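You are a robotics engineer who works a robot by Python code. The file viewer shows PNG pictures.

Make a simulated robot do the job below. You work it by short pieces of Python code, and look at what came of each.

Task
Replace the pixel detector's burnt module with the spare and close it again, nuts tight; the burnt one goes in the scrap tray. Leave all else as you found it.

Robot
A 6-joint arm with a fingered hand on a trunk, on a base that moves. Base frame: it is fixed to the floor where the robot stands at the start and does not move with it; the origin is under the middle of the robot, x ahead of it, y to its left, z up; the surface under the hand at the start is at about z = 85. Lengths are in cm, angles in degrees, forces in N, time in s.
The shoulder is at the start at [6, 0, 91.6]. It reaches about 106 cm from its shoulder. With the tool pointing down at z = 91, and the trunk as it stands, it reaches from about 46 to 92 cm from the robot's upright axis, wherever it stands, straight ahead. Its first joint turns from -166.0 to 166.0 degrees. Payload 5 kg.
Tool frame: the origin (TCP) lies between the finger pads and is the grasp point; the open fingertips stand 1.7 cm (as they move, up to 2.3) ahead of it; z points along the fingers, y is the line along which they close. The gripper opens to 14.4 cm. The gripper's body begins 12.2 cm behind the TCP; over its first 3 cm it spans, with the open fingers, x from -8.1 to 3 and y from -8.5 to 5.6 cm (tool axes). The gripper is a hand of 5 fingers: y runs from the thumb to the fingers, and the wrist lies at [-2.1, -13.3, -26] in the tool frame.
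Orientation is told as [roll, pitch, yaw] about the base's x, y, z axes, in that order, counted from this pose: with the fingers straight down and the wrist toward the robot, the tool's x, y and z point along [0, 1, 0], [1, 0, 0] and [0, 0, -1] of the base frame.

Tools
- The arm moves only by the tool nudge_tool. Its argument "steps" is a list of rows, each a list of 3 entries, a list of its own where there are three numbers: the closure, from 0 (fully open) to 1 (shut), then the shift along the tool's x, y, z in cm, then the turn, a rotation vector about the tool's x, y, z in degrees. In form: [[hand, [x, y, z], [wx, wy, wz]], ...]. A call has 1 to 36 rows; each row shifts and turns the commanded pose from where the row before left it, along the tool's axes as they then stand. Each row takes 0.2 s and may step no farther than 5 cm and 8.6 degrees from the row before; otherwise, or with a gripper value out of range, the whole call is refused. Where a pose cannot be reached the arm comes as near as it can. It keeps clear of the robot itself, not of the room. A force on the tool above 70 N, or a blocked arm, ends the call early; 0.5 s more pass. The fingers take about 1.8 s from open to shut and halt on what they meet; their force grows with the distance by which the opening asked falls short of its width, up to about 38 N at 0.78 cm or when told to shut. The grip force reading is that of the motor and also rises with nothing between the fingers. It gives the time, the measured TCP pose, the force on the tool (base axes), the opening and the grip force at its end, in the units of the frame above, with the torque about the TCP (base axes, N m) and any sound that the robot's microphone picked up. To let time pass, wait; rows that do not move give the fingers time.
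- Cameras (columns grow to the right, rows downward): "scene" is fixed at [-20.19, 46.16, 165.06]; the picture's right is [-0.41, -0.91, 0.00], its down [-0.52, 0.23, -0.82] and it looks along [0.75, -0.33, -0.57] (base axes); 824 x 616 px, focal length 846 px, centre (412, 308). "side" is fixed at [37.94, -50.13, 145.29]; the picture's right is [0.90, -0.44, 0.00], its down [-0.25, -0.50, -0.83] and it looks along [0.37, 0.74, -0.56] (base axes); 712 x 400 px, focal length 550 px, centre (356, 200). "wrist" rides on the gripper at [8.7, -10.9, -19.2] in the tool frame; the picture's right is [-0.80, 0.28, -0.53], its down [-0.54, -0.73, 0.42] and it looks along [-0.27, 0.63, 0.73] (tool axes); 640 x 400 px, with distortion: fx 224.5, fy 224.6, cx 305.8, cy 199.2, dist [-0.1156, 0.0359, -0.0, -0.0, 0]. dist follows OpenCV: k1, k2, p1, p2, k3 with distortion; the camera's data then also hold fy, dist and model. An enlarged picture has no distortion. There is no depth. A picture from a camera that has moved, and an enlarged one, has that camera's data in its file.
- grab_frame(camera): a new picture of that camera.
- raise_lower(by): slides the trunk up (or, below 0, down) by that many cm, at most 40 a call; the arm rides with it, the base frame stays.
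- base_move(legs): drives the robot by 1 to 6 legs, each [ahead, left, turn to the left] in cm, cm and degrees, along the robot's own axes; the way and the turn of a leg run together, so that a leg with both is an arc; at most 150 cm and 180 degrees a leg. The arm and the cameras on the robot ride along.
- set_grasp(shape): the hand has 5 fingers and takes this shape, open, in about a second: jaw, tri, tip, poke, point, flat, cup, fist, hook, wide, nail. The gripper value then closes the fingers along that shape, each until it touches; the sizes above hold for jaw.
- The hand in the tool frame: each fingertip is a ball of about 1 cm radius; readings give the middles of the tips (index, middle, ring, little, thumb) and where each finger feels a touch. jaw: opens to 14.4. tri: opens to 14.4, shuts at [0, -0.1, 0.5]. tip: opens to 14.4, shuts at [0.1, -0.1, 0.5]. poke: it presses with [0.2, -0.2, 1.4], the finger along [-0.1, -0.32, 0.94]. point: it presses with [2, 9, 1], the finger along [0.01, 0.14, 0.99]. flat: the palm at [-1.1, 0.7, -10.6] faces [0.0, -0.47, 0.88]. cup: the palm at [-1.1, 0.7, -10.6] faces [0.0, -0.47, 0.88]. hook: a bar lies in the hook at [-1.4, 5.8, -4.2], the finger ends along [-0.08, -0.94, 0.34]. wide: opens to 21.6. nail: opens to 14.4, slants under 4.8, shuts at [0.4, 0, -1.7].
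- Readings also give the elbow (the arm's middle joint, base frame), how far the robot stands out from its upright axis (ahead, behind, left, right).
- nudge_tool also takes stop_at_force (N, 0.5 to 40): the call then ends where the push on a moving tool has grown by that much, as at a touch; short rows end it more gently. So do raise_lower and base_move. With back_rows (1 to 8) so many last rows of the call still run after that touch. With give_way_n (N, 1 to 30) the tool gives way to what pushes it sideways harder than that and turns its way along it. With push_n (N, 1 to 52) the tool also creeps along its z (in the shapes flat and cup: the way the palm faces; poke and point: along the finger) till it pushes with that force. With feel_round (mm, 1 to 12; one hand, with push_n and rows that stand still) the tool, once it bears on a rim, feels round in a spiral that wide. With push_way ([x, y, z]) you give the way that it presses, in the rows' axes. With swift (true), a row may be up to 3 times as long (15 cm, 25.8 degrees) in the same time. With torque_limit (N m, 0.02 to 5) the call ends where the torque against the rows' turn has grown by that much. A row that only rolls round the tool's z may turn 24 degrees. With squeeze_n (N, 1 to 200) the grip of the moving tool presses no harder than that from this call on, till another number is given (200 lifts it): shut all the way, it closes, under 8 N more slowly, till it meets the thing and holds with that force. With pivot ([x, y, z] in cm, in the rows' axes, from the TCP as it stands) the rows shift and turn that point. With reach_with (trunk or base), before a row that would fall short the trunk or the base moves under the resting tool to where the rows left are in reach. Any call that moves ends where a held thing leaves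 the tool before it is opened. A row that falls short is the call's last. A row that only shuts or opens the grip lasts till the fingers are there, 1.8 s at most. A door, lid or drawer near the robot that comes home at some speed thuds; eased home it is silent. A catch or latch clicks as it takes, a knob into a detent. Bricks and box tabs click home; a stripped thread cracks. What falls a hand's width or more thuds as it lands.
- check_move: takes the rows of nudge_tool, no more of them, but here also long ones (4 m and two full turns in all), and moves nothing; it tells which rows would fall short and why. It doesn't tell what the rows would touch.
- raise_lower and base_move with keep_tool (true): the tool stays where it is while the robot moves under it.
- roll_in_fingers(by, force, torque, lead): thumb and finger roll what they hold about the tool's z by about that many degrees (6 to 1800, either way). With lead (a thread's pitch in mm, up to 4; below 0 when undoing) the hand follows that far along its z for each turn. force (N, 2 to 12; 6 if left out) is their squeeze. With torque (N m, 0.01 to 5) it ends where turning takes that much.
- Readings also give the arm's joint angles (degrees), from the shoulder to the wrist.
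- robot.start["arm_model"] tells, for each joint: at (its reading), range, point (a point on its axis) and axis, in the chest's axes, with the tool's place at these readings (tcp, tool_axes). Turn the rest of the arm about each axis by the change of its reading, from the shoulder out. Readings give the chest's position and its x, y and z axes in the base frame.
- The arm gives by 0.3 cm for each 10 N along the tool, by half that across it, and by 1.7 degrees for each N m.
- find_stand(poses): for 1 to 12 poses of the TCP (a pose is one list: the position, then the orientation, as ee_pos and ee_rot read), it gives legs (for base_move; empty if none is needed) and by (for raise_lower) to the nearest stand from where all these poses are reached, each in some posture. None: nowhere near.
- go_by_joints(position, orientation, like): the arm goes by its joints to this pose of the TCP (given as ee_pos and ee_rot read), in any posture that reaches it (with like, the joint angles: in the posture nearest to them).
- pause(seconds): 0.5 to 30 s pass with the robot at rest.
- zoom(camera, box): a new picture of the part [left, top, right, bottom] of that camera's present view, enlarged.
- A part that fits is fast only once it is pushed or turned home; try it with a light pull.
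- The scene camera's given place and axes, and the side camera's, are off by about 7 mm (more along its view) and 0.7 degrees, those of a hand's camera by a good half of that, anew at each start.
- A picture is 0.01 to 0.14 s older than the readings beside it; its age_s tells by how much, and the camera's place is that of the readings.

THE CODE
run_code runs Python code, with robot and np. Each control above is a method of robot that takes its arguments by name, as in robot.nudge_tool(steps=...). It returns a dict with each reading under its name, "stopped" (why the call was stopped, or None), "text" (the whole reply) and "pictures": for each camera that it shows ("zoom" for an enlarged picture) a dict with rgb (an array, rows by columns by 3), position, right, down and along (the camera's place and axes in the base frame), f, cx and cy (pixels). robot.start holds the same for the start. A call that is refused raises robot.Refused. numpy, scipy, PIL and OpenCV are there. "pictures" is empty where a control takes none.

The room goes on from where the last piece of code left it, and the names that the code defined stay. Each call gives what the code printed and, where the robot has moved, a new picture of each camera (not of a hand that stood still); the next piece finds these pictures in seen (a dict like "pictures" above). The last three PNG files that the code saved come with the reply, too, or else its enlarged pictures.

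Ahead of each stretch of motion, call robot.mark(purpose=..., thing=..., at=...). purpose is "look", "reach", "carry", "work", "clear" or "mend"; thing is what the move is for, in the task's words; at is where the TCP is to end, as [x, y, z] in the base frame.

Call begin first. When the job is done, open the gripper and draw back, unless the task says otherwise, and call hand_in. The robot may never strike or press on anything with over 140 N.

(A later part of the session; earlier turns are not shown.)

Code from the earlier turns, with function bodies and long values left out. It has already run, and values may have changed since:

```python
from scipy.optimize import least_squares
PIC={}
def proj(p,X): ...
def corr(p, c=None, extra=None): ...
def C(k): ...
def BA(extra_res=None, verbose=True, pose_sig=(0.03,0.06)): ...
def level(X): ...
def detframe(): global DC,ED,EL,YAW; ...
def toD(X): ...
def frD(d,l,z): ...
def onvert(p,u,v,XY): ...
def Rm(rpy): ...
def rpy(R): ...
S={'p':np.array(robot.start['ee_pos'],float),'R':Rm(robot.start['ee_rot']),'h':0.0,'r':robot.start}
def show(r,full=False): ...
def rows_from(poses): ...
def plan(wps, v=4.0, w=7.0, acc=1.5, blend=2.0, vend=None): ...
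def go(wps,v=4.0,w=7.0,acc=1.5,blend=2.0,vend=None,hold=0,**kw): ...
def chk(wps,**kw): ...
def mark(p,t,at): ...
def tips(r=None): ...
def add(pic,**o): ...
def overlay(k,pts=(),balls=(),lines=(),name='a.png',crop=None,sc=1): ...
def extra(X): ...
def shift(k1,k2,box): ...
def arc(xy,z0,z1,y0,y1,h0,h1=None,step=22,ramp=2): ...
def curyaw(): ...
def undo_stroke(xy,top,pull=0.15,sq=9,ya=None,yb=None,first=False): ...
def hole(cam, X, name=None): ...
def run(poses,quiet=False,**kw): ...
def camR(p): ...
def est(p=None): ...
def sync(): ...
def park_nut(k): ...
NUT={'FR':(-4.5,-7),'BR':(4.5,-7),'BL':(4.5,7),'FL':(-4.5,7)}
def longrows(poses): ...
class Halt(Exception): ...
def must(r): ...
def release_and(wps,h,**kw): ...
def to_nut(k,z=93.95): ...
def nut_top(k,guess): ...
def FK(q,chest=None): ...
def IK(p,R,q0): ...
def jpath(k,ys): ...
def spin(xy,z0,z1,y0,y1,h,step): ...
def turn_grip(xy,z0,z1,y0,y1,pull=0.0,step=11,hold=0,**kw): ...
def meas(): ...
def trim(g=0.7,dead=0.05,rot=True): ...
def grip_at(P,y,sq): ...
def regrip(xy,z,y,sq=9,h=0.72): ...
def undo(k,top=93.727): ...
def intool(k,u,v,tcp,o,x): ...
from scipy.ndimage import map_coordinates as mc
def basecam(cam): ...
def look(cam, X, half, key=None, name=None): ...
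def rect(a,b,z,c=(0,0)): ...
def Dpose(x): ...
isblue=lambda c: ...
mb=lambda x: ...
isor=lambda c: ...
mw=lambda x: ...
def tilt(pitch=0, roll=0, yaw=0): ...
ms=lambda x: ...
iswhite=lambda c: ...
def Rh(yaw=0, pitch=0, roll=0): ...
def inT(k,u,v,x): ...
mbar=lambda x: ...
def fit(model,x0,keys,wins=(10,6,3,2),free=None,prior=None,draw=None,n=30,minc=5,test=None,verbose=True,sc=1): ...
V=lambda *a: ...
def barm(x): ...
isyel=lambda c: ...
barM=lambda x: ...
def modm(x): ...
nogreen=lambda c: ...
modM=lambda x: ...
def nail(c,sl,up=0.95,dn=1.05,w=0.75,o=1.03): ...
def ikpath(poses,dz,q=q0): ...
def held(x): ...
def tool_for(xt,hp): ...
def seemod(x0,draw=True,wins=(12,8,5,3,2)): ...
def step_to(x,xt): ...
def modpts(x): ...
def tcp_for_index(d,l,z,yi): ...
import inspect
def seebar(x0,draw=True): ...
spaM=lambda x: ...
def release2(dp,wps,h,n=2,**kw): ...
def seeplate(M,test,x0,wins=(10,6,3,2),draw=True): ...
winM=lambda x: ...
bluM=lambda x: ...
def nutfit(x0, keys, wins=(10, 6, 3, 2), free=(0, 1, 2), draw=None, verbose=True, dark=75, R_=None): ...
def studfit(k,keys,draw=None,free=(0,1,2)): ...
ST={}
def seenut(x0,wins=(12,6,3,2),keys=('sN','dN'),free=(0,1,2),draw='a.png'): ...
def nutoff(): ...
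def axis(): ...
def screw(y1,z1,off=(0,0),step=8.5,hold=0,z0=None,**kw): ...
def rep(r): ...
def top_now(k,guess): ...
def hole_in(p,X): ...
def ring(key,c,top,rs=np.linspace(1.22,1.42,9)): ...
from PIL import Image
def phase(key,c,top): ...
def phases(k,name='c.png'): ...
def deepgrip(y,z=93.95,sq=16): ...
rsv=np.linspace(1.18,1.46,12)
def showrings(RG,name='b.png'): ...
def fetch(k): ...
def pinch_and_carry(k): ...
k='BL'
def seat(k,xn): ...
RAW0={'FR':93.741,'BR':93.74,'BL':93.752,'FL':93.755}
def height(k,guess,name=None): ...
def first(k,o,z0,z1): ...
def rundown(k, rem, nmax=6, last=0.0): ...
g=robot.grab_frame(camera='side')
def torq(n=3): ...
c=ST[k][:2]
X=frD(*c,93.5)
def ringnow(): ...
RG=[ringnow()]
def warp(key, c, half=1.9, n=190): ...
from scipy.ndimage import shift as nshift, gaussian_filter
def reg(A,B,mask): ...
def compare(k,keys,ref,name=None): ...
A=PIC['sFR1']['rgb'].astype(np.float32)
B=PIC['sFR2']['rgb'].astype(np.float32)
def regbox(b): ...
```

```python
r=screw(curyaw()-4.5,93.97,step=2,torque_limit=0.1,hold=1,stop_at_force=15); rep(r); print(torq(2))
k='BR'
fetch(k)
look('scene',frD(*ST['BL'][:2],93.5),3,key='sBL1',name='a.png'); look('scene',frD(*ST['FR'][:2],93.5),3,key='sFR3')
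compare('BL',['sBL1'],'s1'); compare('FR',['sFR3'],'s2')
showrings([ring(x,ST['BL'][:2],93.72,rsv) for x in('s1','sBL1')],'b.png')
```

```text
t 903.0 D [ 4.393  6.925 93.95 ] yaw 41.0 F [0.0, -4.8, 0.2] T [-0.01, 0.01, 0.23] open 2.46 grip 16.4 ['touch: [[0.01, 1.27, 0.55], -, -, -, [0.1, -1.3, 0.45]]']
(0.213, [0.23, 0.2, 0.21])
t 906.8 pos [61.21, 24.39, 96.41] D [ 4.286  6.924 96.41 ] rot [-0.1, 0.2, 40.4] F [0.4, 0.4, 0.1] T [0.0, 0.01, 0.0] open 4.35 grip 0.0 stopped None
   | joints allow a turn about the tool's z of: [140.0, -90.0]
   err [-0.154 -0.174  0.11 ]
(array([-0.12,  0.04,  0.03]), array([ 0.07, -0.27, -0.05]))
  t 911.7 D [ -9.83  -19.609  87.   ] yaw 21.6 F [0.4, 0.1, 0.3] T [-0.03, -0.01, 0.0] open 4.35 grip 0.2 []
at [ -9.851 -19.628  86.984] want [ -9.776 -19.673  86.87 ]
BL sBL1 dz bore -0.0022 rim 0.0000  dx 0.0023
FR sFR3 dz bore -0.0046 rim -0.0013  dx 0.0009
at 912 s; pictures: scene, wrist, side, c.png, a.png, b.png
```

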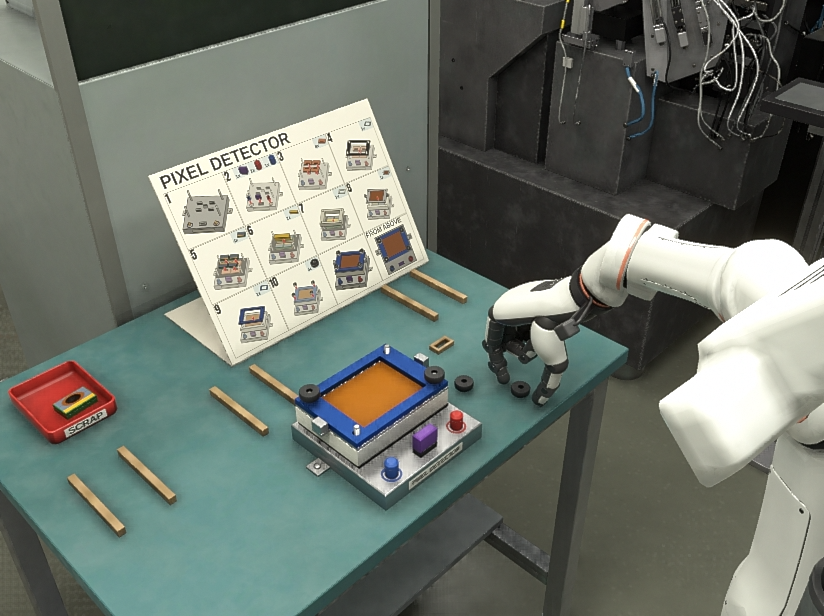

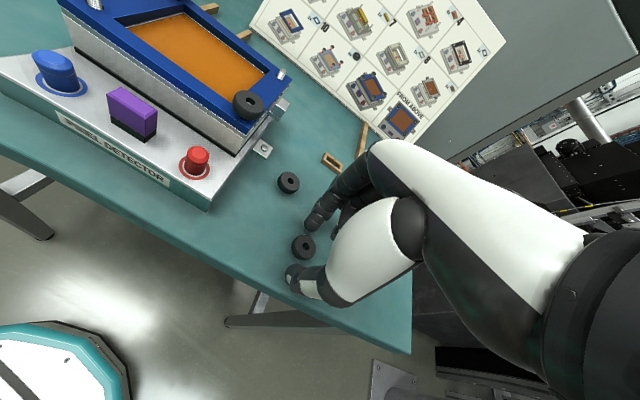

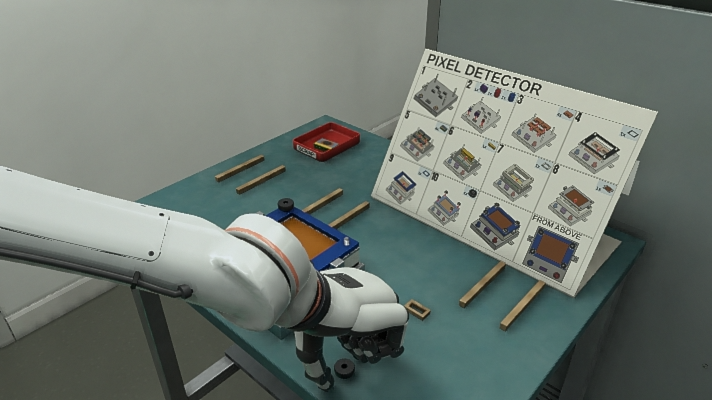

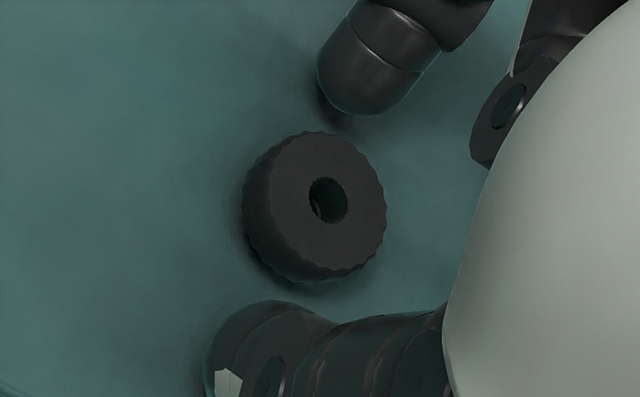

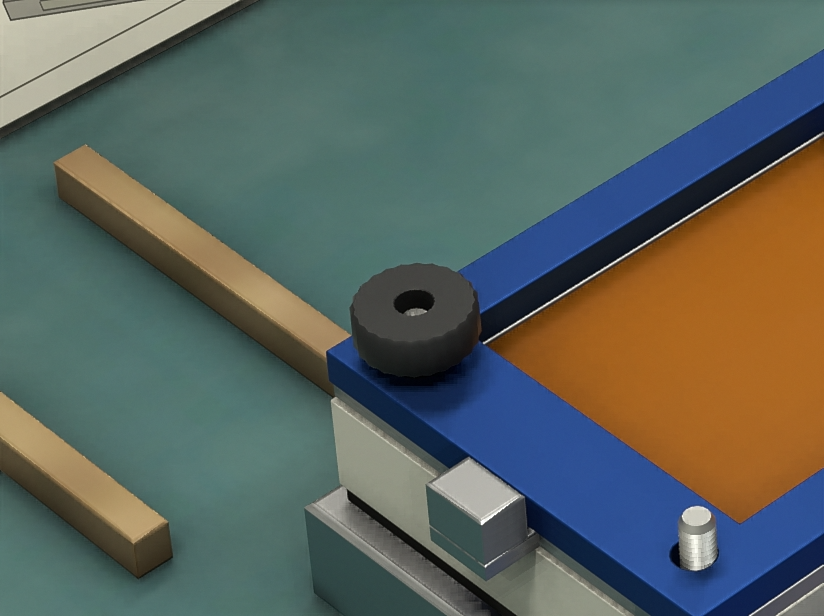

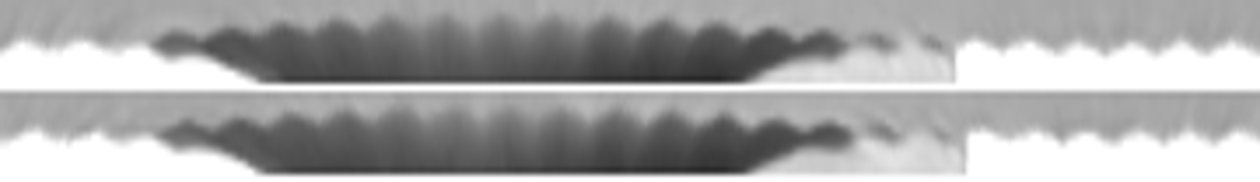

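```python
src=inspect.getsource(pinch_and_carry).replace("q=S['p']+sh+[0,0,0.02]","q=S['p']+sh+[0,0,float(np.clip(0.8*(86.77-meas()[0][2]),-0.2,0.05))]")
exec(src)
o,xn=pinch_and_carry(k)
```

```text
before [0.003 0.117 0.3  ]
  t 914.0 D [ -9.875 -19.559  86.88 ] yaw 21.6 F [-0.3, 0.4, 0.7] T [0.02, 0.01, -0.01] open 2.45 grip 8.9 ['touch: [[0.11, 1.22, 0.53], -, -, -, [0.07, -1.34, 0.31]]']
held [ 0.006 -0.004  0.3  ]
20 rows: every row is in reach
fingertips at the last pose, as now bent (base frame): [[65.8, 13.4, 95.0], [67.9, 11.5, 103.3], [70.2, 12.1, 104.4], [71.7, 12.6, 105.2], [67.4, 9.5, 95.0]]
  t 918.5 D [ 4.418 -6.889 95.36 ] yaw 110.7 F [-0.9, -0.6, 0.2] T [0.01, -0.03, 0.04] open 2.34 grip 8.9 ['touch: [[0.07, 1.05, 0.52], -, -, -, [0.12, -1.36, 0.29]]']
held [ 0.053 -0.028  0.3  ]
nut [ 4.468 -6.976 95.101  0.     0.   ] n [70, 82] inl 0.75 med 0.54
at 919 s; pictures: scene, wrist, side, c.png, a.png
```

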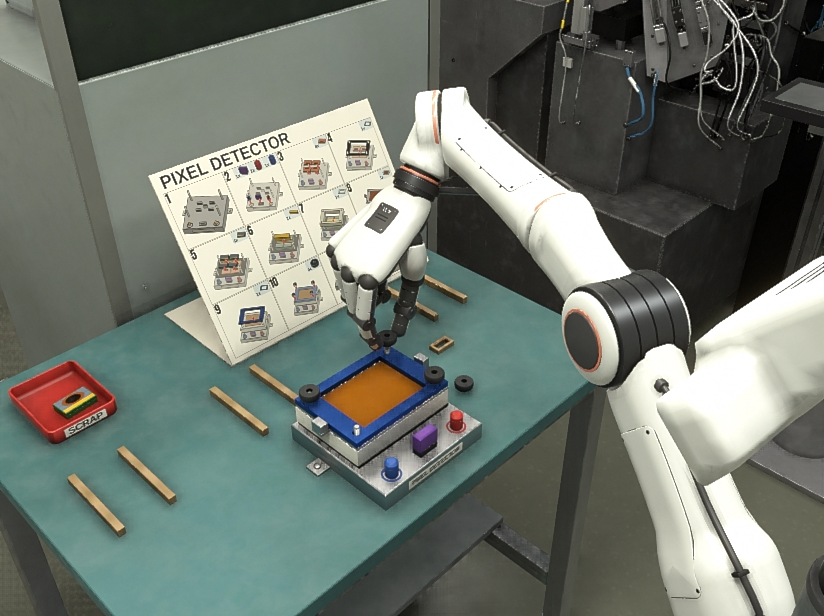

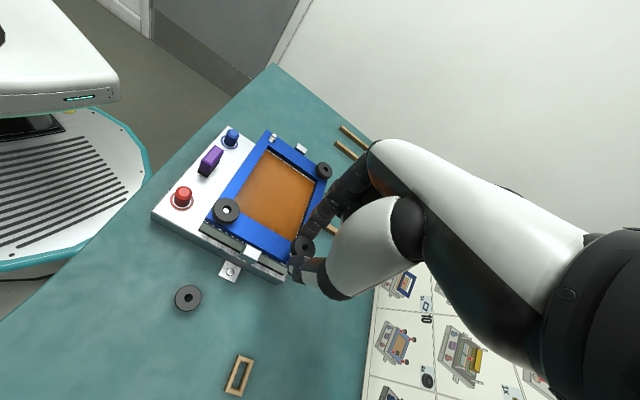

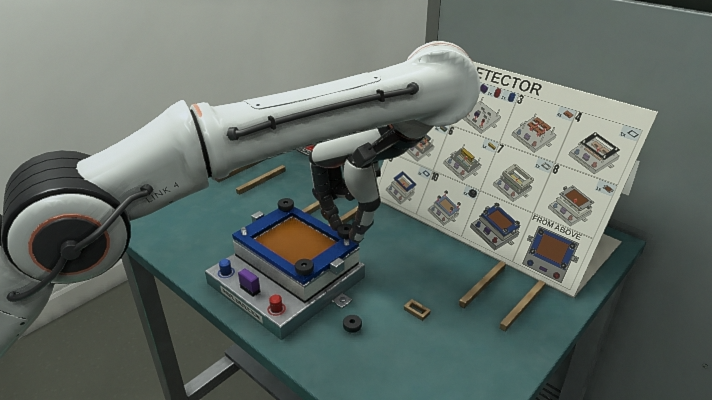

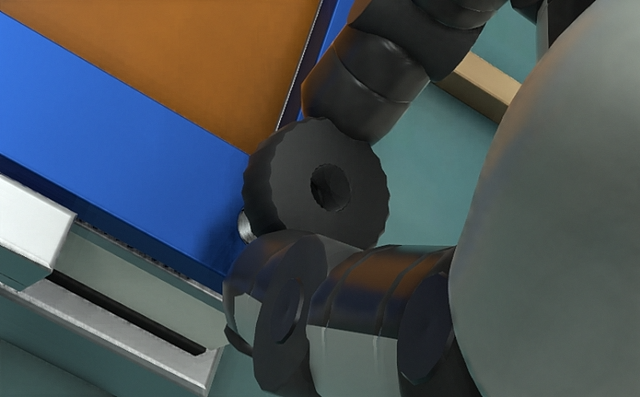

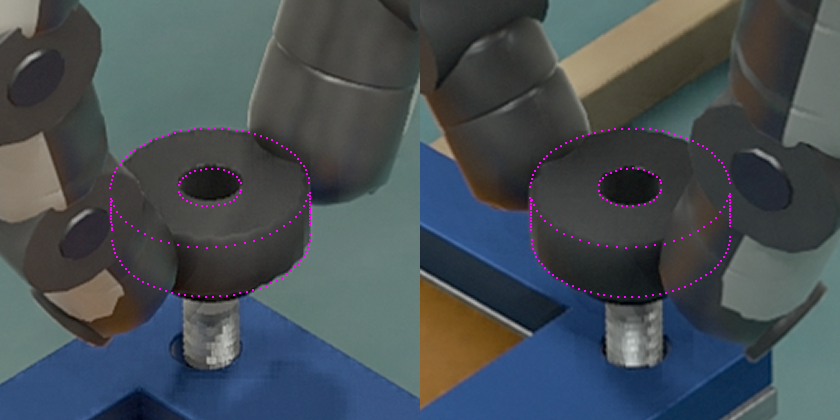

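```python
def seat(k,xn):
    for it in range(3):
        e=np.array(ST[k][:2])-xn[:2]; p=toD(S['p'])
        if (xn[2]<94.95 and np.linalg.norm(e)<0.1) or np.linalg.norm(e)<0.06: break
        dz=min(0,94.87-xn[2])
        must(go([(frD(p[0]+0.8*e[0],p[1]+0.8*e[1],p[2]+dz),None,None)],v=0.2,acc=0.2,stop_at_force=2.5,hold=1,quiet=True)); rep(S['r'])
        xn=seenut([*ST[k][:2],xn[2]+dz],wins=(16,10,6,3,2))
    else: return xn
    dz=94.13-xn[2]
    r=go([(frD(p[0]+0.8*e[0],p[1]+0.8*e[1],p[2]-0.05),None,None),(frD(p[0]+0.8*e[0],p[1]+0.8*e[1],p[2]+dz),None,None)],v=0.14,acc=0.2,blend=0.03,stop_at_force=3,hold=2,quiet=True); rep(r)
    xn=seenut([*ST[k][:2],94.25],wins=(20,12,6,3,2)); print(r.get('mean force'),toD(S['p']),hole_in(PIC['sN'],frD(*NUT[k],94.23)),hole_in(PIC['dN'],frD(*NUT[k],94.23)))
    return xn
xn=seat(k,xn)
```

```text
t 920.8 D [ 4.493 -7.026 94.37 ] yaw 110.7 F [0.8, 0.0, -0.4] T [-0.04, -0.06, -0.02] open 2.33 grip 9.1 ['touch: [[0.14, 1.23, 0.51], -, -, -, [0.11, -1.38, 0.36]]']
nut [ 4.52  -6.995 94.189  0.     0.   ] n [88, 71] inl 0.70 med 0.58
[0.88, 0.98, -0.06] [ 4.549 -6.934 94.399] (94.241, 24.7, np.float64(0.5)) (94.218, 17.2, np.float64(-0.5))
at 921 s; pictures: scene, wrist, side, c.png, a.png
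```

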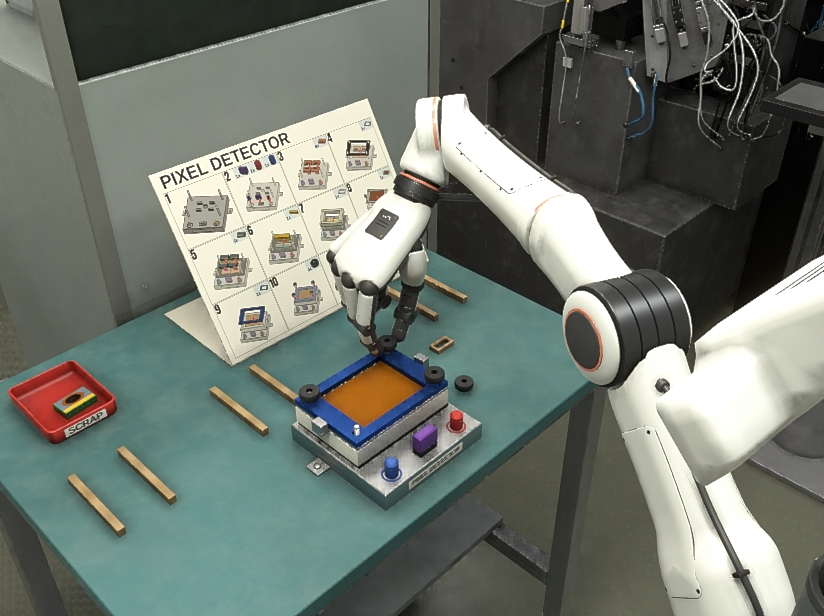

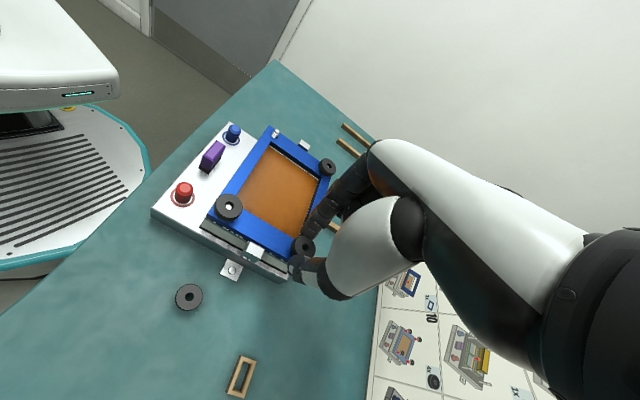

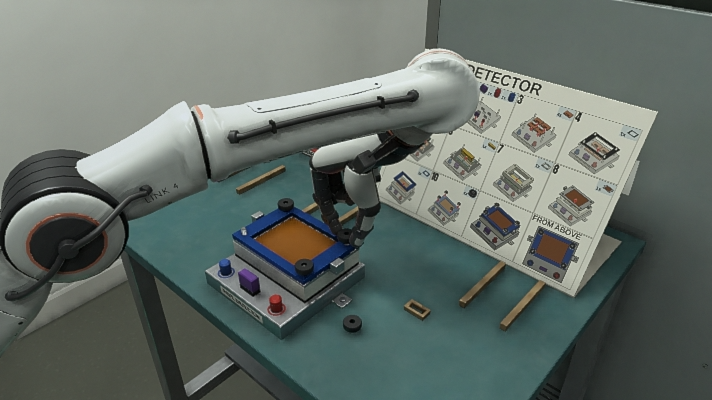

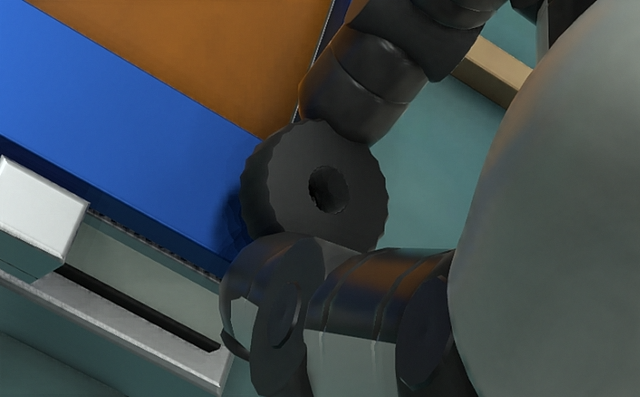

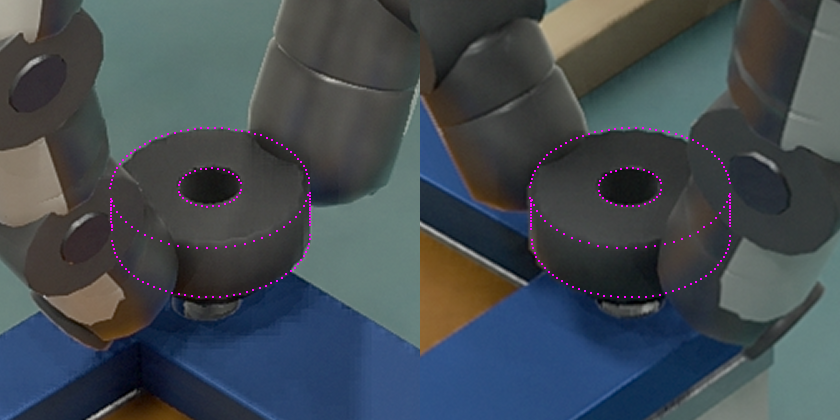

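```python
r=first(k,o,94.31,94.24)
a,b=height(k,94.18); rem=a[0]-RAW0[k]; print(rem)
if not r['stopped'] and a[1]>25 and rem<0.475:
    rem,r=rundown(k,rem,nmax=5); print(rem)
```

```text
t 926.8 D [ 4.422 -6.934 94.39 ] yaw -99.1 F [0.7, -2.6, 0.8] T [-0.03, -0.02, 0.0] open 2.04 grip 9.3 ['touch: [[0.12, 1.35, 0.6], -, -, -, [0.12, -1.32, 0.36]]']
210.0 expect 94.167 ((94.188, 41.6, np.float64(-0.5)), (93.917, 7.3, np.float64(-4.0)))
0.4609999999999985
   regrip e [ 0.03 -0.    0.22] F [0.2, 0.1, 0.6] open 3.02 grip 0.0
  t 939.5 D [ 4.628 -6.714 94.45 ] yaw -99.1 F [-2.0, -1.4, -0.6] T [-0.02, 0.03, 0.0] open 2.37 grip 9.0 ['touch: [[-0.06, 1.52, 0.58], -, -, -, [0.22, -1.14, 0.28]]']
0 ang 419.99999999999994 expect 0.388 seen 0.37400000000000944 (94.114, 40.3, np.float64(-0.5)) (94.037, 11.6, np.float64(-4.0))
   regrip e [0.13 0.02 0.12] F [0.5, 1.7, 0.0] open 2.26 grip 8.8
  t 952.0 D [ 4.526 -6.943 94.31 ] yaw -98.9 F [-1.5, -4.3, 0.1] T [-0.01, 0.0, 0.04] open 2.19 grip 9.6 ['touch: [[0.12, 1.29, 0.64], -, -, -, [-0.02, -1.35, 0.44]]']
1 ang 629.9999999999999 expect 0.308 seen 0.3200000000000074 (94.06, 40.8, np.float64(-0.5)) (93.983, 10.1, np.float64(-4.0))
   regrip e [0.09 0.16 0.01] F [0.3, 0.5, -0.5] open 2.28 grip 9.3
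  t 965.7 D [ 4.495 -6.995 94.23 ] yaw -98.8 F [1.2, -3.3, -0.1] T [-0.03, 0.04, -0.01] open 2.43 grip 8.6 ['touch: [[-0.07, 1.3, 0.55], -, -, -, [0.25, -1.24, 0.39]]']
2 ang 839.9999999999998 expect 0.241 seen 0.2360000000000042 (93.976, 41.5, np.float64(-0.5)) (93.728, 6.6, np.float64(-4.0))
   regrip e [ 0.12 -0.05  0.13] F [1.3, 1.9, -0.2] open 2.23 grip 8.9
  t 978.7 D [ 4.558 -6.944 94.36 ] yaw -98.8 F [-0.1, -3.6, -0.4] T [-0.02, -0.02, 0.0] open 2.32 grip 8.5 ['touch: [[0.19, 1.47, 0.62], -, -, -, [0.01, -1.21, 0.53]]']
3 ang 1049.9999999999998 expect 0.166 seen 0.16900000000001114 (93.909, 41.5, np.float64(-0.5)) (93.854, 8.2, np.float64(0.5))
   regrip e [-0.05  0.05  0.08] F [-1.3, 1.4, 0.9] open 2.33 grip 8.8
  t 991.9 D [ 4.394 -7.03  94.24 ] yaw -98.9 F [2.5, -2.0, 1.9] T [0.0, -0.05, 0.02] open 2.29 grip 9.0 ['touch: [[-0.03, 1.37, 0.63], -, -, -, [0.21, -1.29, 0.6]]']
4 ang 1259.9999999999998 expect 0.094 seen 0.10099999999999909 (93.841, 42.1, np.float64(-0.5)) (93.576, 14.9, np.float64(-1.0))
0.09770572916667022
at 992 s; pictures: scene, wrist, side, a.png
```

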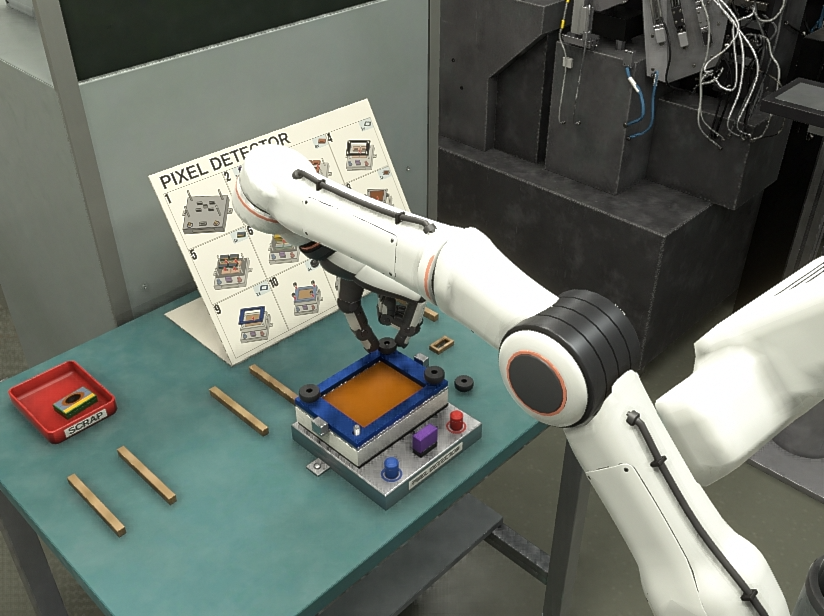

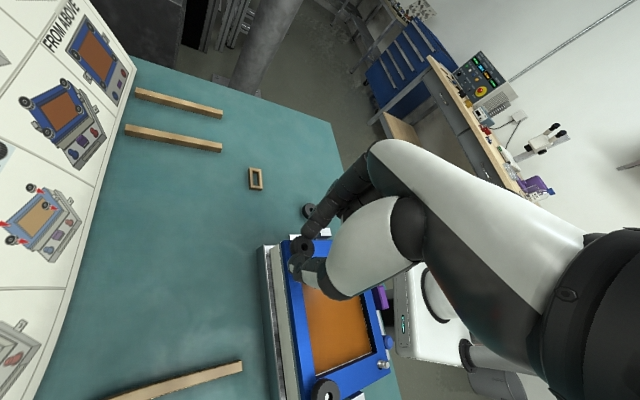

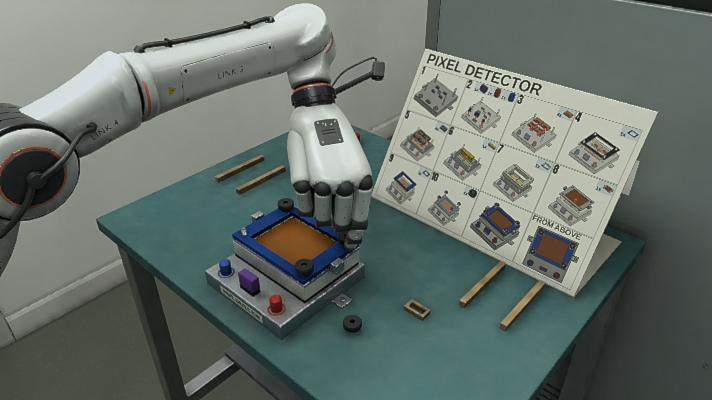

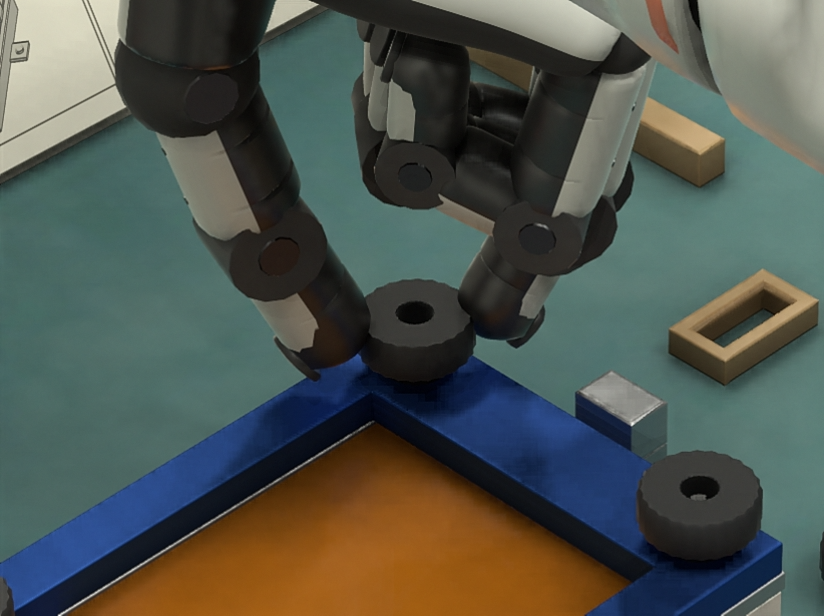

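```python
def kphase(key,k,top=93.72,fitc=True,c=None):
    c=np.array(ST[k][:2]) if c is None else c
    if fitc: c=nutfit([*c,top-0.02],[key],wins=(14,8,4,2) if PIC[key]['cam']=='wrist' else (4,2),free=(0,1),verbose=False)[:2]
    rs=np.linspace(1.17,1.50,23); A=ring(key,c,top,rs); a,b=A[:3].mean(0),A[-3:].mean(0); con=b-a
    f=np.clip((A-b)/np.where(abs(con)>1,-con,1),0,1).mean(0); Z=[]
    for t0 in range(0,360,6):
        i=np.arange(t0,t0+36)%360; t=np.radians(np.arange(t0,t0+36))
        if (abs(con[i])<6).any() or np.ptp(np.sign(con[i]))>0 or np.ptp(a[i])>0.3*a[i].mean(): continue
        u=t-t.mean(); M=np.c_[np.cos(23*t),np.sin(23*t),np.ones(36),u]; s,*_=np.linalg.lstsq(M,f[i],rcond=None); res=f[i]-M@s; amp=np.hypot(*s[:2])
        if amp>0.025 and amp<0.25 and res.std()<0.55*amp: Z.append((s[0]+1j*s[1])/amp)
    if not Z: return None
    z=np.mean(Z); return round(float(np.degrees(np.angle(z))/23),1),round(float(abs(z)),2),len(Z)
for key,kk in [('s2','FR'),('s8','FR'),('d1','FR'),('d7','FR'),('sFR1','FR'),('sFR2','FR'),('dFR2','FR'),('sFR3','FR'),('s1','BL'),('sBL1','BL'),('s2','BR'),('s6','BR'),('s1','FL')]: print(kk,key,kphase(key,kk))
rem,r=rundown(k,0.098,nmax=1); print(rem)
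r=deepgrip(108,z=94.0,sq=16)
y0=curyaw()
r=screw(-40,93.98,z0=94.0,step=4,torque_limit=0.16,stop_at_force=15); rep(r)
def allphase(k):
    X=frD(*ST[k][:2],93.5); look('scene',X,3,key='sN',name='a.png'); look('side',X,3,key='dN',name='b.png'); look('wrist',X,3,key='wN',name='c.png')
    return [kphase(x,k) for x in('sN','dN','wN')]
print('turned',y0-curyaw(),torq(2),allphase(k))
```

```text
FR s2 (3.8, 0.12, 36)
FR s8 (5.4, 0.25, 34)
FR d1 (-3.5, 0.07, 38)
FR d7 (-2.1, 0.09, 41)
FR sFR1 (6.6, 0.11, 35)
FR sFR2 (5.1, 0.15, 38)
FR dFR2 (3.2, 0.14, 29)
FR sFR3 (6.8, 0.14, 35)
BL s1 (-0.3, 0.11, 45)
BL sBL1 (3.2, 0.04, 42)
BR s2 (2.5, 0.14, 45)
BR s6 (2.9, 0.16, 46)
FL s1 (5.1, 0.12, 40)
   regrip e [-0.09  0.03  0.03] F [-0.6, 0.1, 0.1] open 2.35 grip 9.0
  t 1004.7 D [ 4.695 -6.977 94.34 ] yaw -98.9 F [0.8, -3.4, 0.8] T [-0.06, -0.07, 0.02] open 2.47 grip 9.5 ['touch: [[-0.08, 1.42, 0.71], -, -, -, [-0.15, -1.4, 0.72]]']
0 ang 1469.9999999999998 expect 0.025 seen 0.020000000000010232 (93.76, 43.5, np.float64(-0.5)) (93.717, 17.4, np.float64(0.5))
0.022541666666671782
  t 1012.2 D [ 4.34  -6.923 94.12 ] yaw 108.0 F [1.0, -0.2, -0.4] T [-0.01, 0.03, -0.02] open 4.21 grip 0.1 []
  t 1014.8 D [ 4.37  -6.956 94.13 ] yaw 107.9 F [-1.2, 0.3, 0.8] T [0.05, 0.0, -0.01] open 2.18 grip 15.8 ['touch: [[0.13, 1.17, 0.62], -, -, -, [-0.04, -1.52, 0.41]]']
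t 1020.3 pos [66.39, 11.52, 94.11] D [ 4.352 -6.949 94.11 ] rot [0.3, 0.1, 20.7] F [2.3, 0.8, 0.2] T [0.03, -0.03, 0.14] open 2.1 grip 15.6 stopped stopped in row 23: the torque grew by the amount asked; the commanded pose is now the measured one
   | touch: [[0.11, 1.31, 0.63], -, -, -, [-0.01, -1.24, 0.54]]
   | joints allow a turn about the tool's z of: [130.0, -100.0]
   | stopped in row 23: the torque grew by the amount asked; the commanded pose is now the measured one
   err [-0.159 -0.027  0.129]
  t 1020.3 D [ 4.352 -6.949 94.11 ] yaw 20.7 F [2.3, 0.8, 0.2] T [0.03, -0.03, 0.14] open 2.1 grip 15.6 ['touch: [[0.11, 1.31, 0.63], -, -, -, [-0.01, -1.24, 0.54]]']
turned 87.28452210388176 (0.153, [0.14, 0.16, 0.16]) [(-7.6, 0.48, 11), (1.4, 0.41, 7), (-0.3, 0.69, 11)]
at 1021 s; pictures: scene, wrist, side, a.png, b.png, c.png
```

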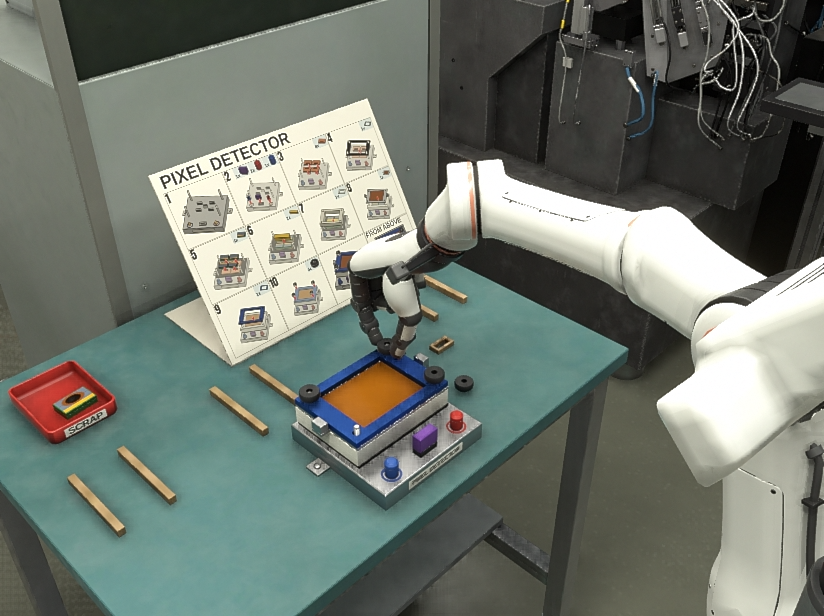

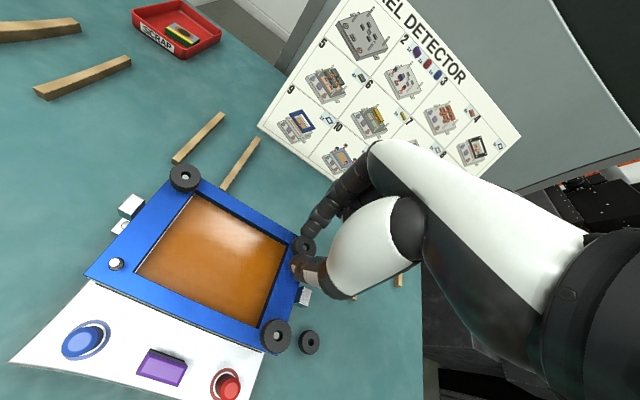

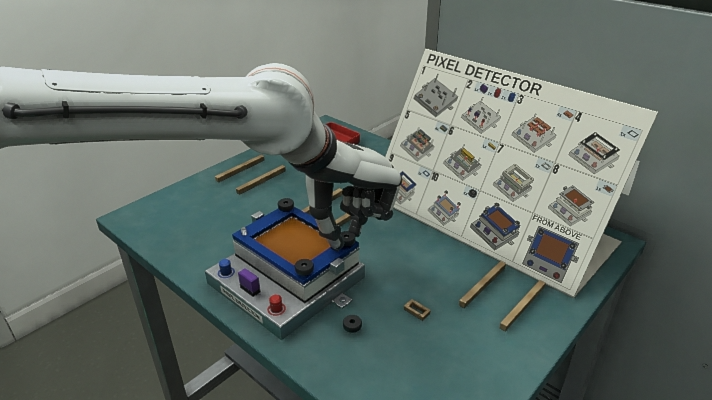

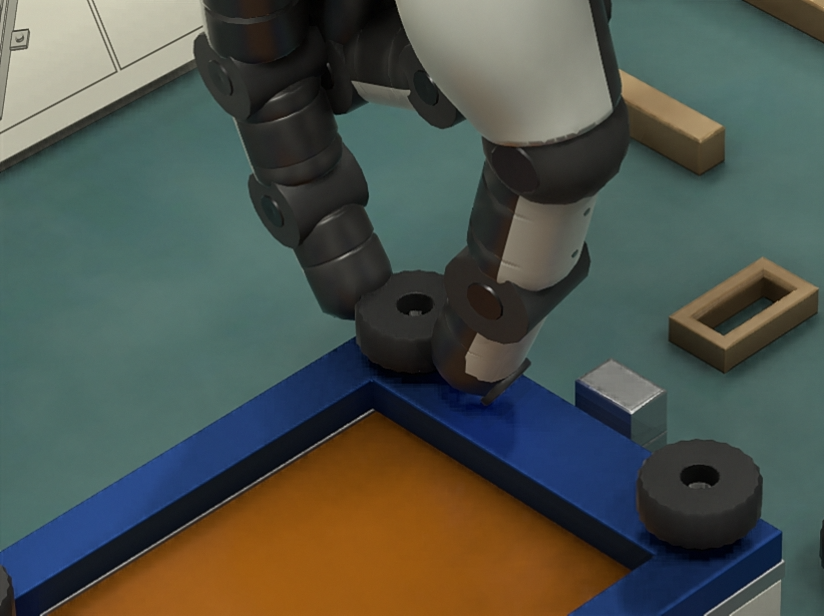

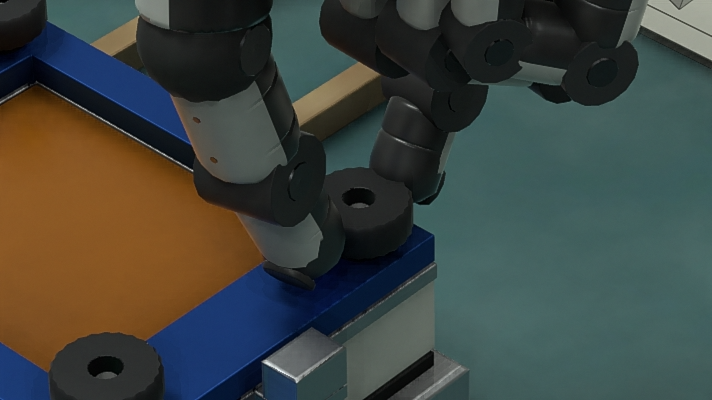

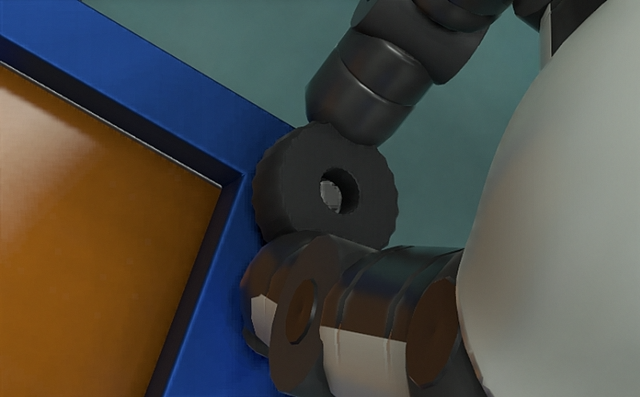

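```python
def kwin(key,k,N,top=93.72,fitc=True):
    c=np.array(ST[k][:2])
    if fitc: c=nutfit([*c,top-0.02],[key],wins=(14,8,4,2) if PIC[key]['cam']=='wrist' else (4,2),free=(0,1),verbose=False)[:2]
    rs=np.linspace(1.17,1.50,23); A=ring(key,c,top,rs); a,b=A[:3].mean(0),A[-3:].mean(0); con=b-a
    f=np.clip((A-b)/np.where(abs(con)>1,-con,1),0,1).mean(0); Z=[]
    for t0 in range(0,360,6):
        i=np.arange(t0,t0+36)%360; t=np.radians(np.arange(t0,t0+36))
        if (abs(con[i])<6).any() or np.ptp(np.sign(con[i]))>0 or np.ptp(a[i])>0.3*a[i].mean(): continue
        u=t-t.mean(); M=np.c_[np.cos(N*t),np.sin(N*t),np.ones(36),u]; s,*_=np.linalg.lstsq(M,f[i],rcond=None); res=f[i]-M@s; amp=np.hypot(*s[:2])
        if amp>0.025 and amp<0.25 and res.std()<0.55*amp: Z.append((t0+18,(s[0]+1j*s[1])/amp))
    return Z
for N in (22,23,24,25):
    print(N,[round(abs(np.mean([z for _,z in kwin(key,kk,N)])),2) for key,kk in[('s2','FR'),('d7','FR'),('s1','BL'),('s2','BR'),('s1','FL')]])
def kphase(key,k,N=24):
    Z=kwin(key,k,N)
    if not Z: return None
    z=np.mean([z for _,z in Z]); return round(float(np.degrees(np.angle(z))/N),1),round(float(abs(z)),2),len(Z)
for key,kk in [('s2','FR'),('s8','FR'),('d1','FR'),('d7','FR'),('sFR1','FR'),('sFR2','FR'),('dFR2','FR'),('sFR3','FR'),('s1','BL'),('sBL1','BL'),('s2','BR'),('s6','BR'),('sN','BR'),('dN','BR'),('wN','BR'),('s1','FL')]: print(kk,key,kphase(key,kk))
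```

```text
22 [np.float64(0.61), np.float64(0.41), np.float64(0.38), np.float64(0.45), np.float64(0.42)]
23 [np.float64(0.12), np.float64(0.09), np.float64(0.11), np.float64(0.14), np.float64(0.12)]
24 [np.float64(0.79), np.float64(0.9), np.float64(0.9), np.float64(0.87), np.float64(0.86)]
25 [np.float64(0.33), np.float64(0.08), np.float64(0.1), np.float64(0.03), np.float64(0.02)]
FR s2 (-0.4, 0.79, 36)
FR s8 (-0.3, 0.84, 31)
FR d1 (0.1, 0.93, 36)
FR d7 (-0.0, 0.9, 39)
FR sFR1 (0.0, 0.84, 34)
FR sFR2 (0.3, 0.76, 35)
FR dFR2 (0.6, 0.97, 29)
FR sFR3 (0.3, 0.86, 35)
BL s1 (-0.3, 0.9, 42)
BL sBL1 (2.2, 0.93, 38)
BR s2 (-0.2, 0.87, 43)
BR s6 (-0.2, 0.84, 45)
BR sN (-3.2, 0.99, 11)
BR dN (-3.2, 0.99, 6)
BR wN (-3.8, 0.97, 12)
FL s1 (0.0, 0.86, 40)
at 1021 s; pictures: none, as the robot has not moved
```

```python
for dy in (13,7):
    r=screw(curyaw()-dy,94.0,step=2.5,torque_limit=0.13,hold=1,stop_at_force=15); rep(r); t=torq(3); print(curyaw(),t,allphase(k))
    if t[0]>0.27 or r['stopped']: break
```

```text
t 1022.9 D [ 4.389 -6.91  93.99 ] yaw 7.8 F [2.7, 0.4, 2.1] T [-0.02, -0.03, 0.23] open 2.21 grip 15.9 ['touch: [[0.03, 1.33, 0.5], -, -, -, [0.1, -1.33, 0.42]]']
7.715477896118241 (0.275, [0.23, 0.28, 0.31, 0.28]) [(2.2, 1.0, 1), (1.8, 0.95, 21), (1.4, 0.98, 12)]
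at 1024 s; pictures: scene, wrist, side, a.png, b.png, c.png
```

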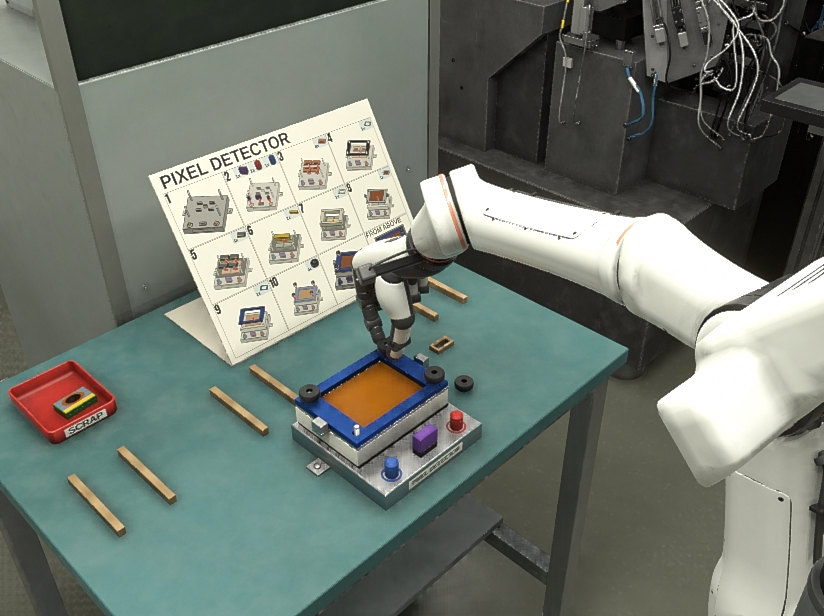

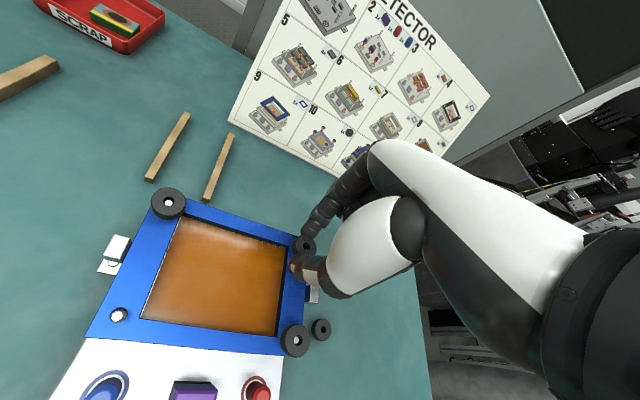

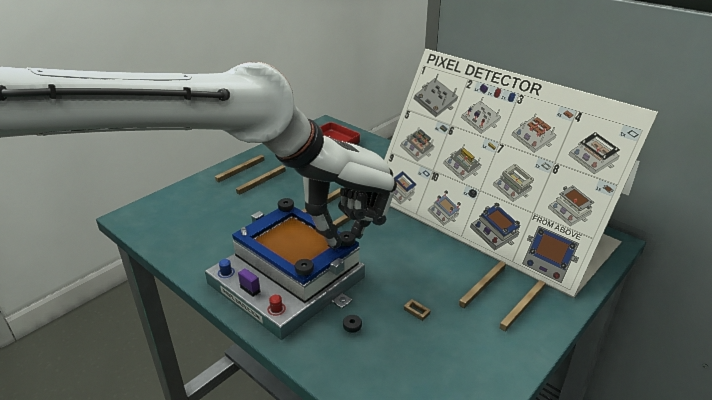

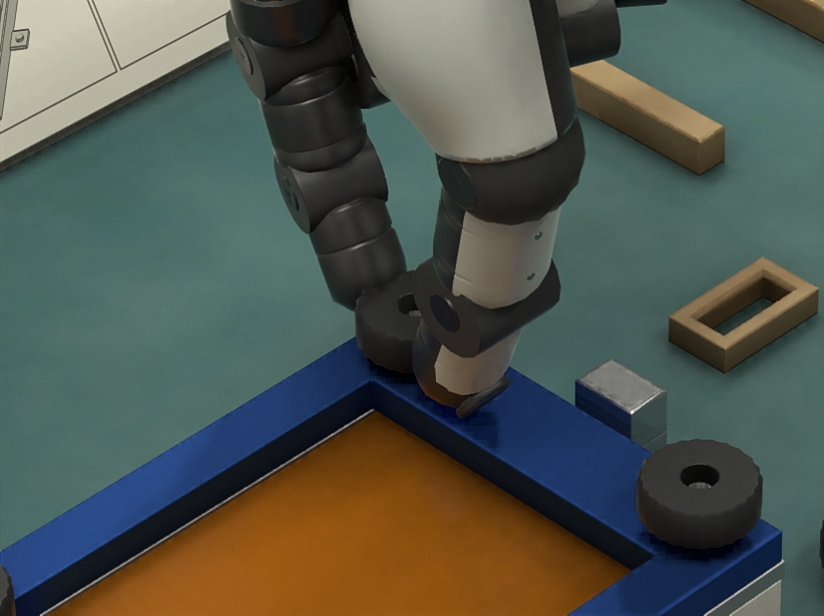

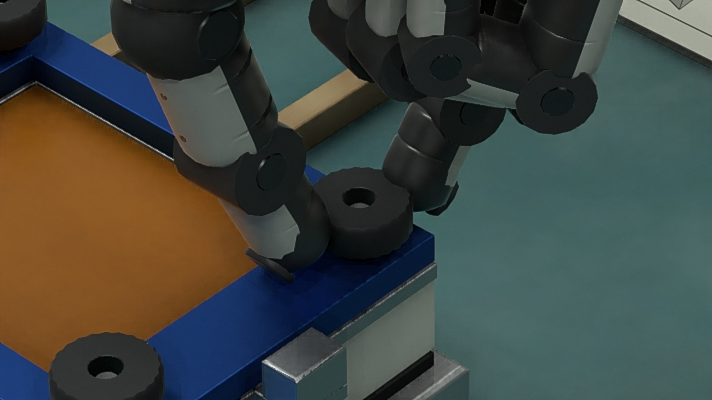

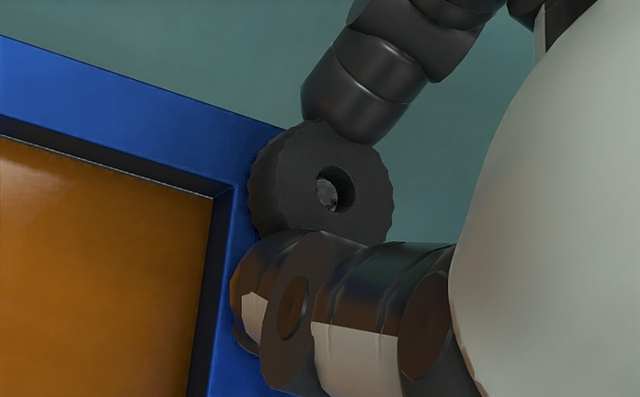

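```python
look('scene',frD(*ST['FR'][:2],93.5),3,key='sFR4'); compare('FR',['sFR4'],'s2')
k='FL'
fetch(k)
look('scene',frD(*ST['BR'][:2],93.5),3,key='sBR1'); compare('BR',['sBR1'],'s2'); print(kphase('sBR1','BR'))
o,xn=pinch_and_carry(k)
```

```text
FR sFR4 dz bore -0.0298 rim -0.0133  dx 0.0042
t 1027.0 pos [66.44, 11.54, 96.22] D [ 4.405 -6.949 96.22 ] rot [-0.1, 0.2, 7.3] F [0.6, -0.5, -0.3] T [0.02, 0.01, -0.01] open 4.33 grip 0.0 stopped None
   | joints allow a turn about the tool's z of: [110.0, -110.0]
   err [-0.109 -0.007 -0.08 ]
(array([ 0.01,  0.02, -0.07]), array([-0.02, -0.1 , -0.41]))
  t 1030.7 D [ -3.269 -15.006  86.75 ] yaw 21.8 F [0.1, 0.2, 0.1] T [-0.03, 0.0, -0.02] open 4.33 grip 0.0 []
at [ -3.289 -15.038  86.792] want [ -3.112 -14.998  86.87 ]
BR sBR1 dz bore -0.0000 rim -0.0000  dx -0.0028
(2.3, 0.9, 41)
before [0.045 0.333 0.3  ]
  t 1032.8 D [ -3.07  -14.966  86.81 ] yaw 21.8 F [0.3, 0.2, 0.7] T [-0.01, -0.01, 0.0] open 2.53 grip 9.4 ['touch: [[-0.19, 1.19, 0.51], -, -, -, [0.1, -1.47, 0.36]]']
held [-0.045  0.001  0.3  ]
22 rows: every row is in reach
fingertips at the last pose, as now bent (base frame): [[51.7, 22.8, 94.9], [54.2, 21.6, 103.3], [56.2, 22.7, 104.4], [57.5, 23.7, 105.2], [54.3, 19.4, 95.0]]
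  t 1038.0 D [-4.524  7.065 95.21 ] yaw 127.8 F [0.2, 0.8, 0.0] T [0.03, 0.02, -0.02] open 2.46 grip 9.0 ['touch: [[-0.08, 1.24, 0.5], -, -, -, [0.07, -1.45, 0.39]]']
held [-0.045 -0.017  0.3  ]
nut [-4.542  7.02  94.985  0.     0.   ] n [68, 78] inl 0.71 med 0.60
at 1038 s; pictures: scene, wrist, side, c.png, a.png
```

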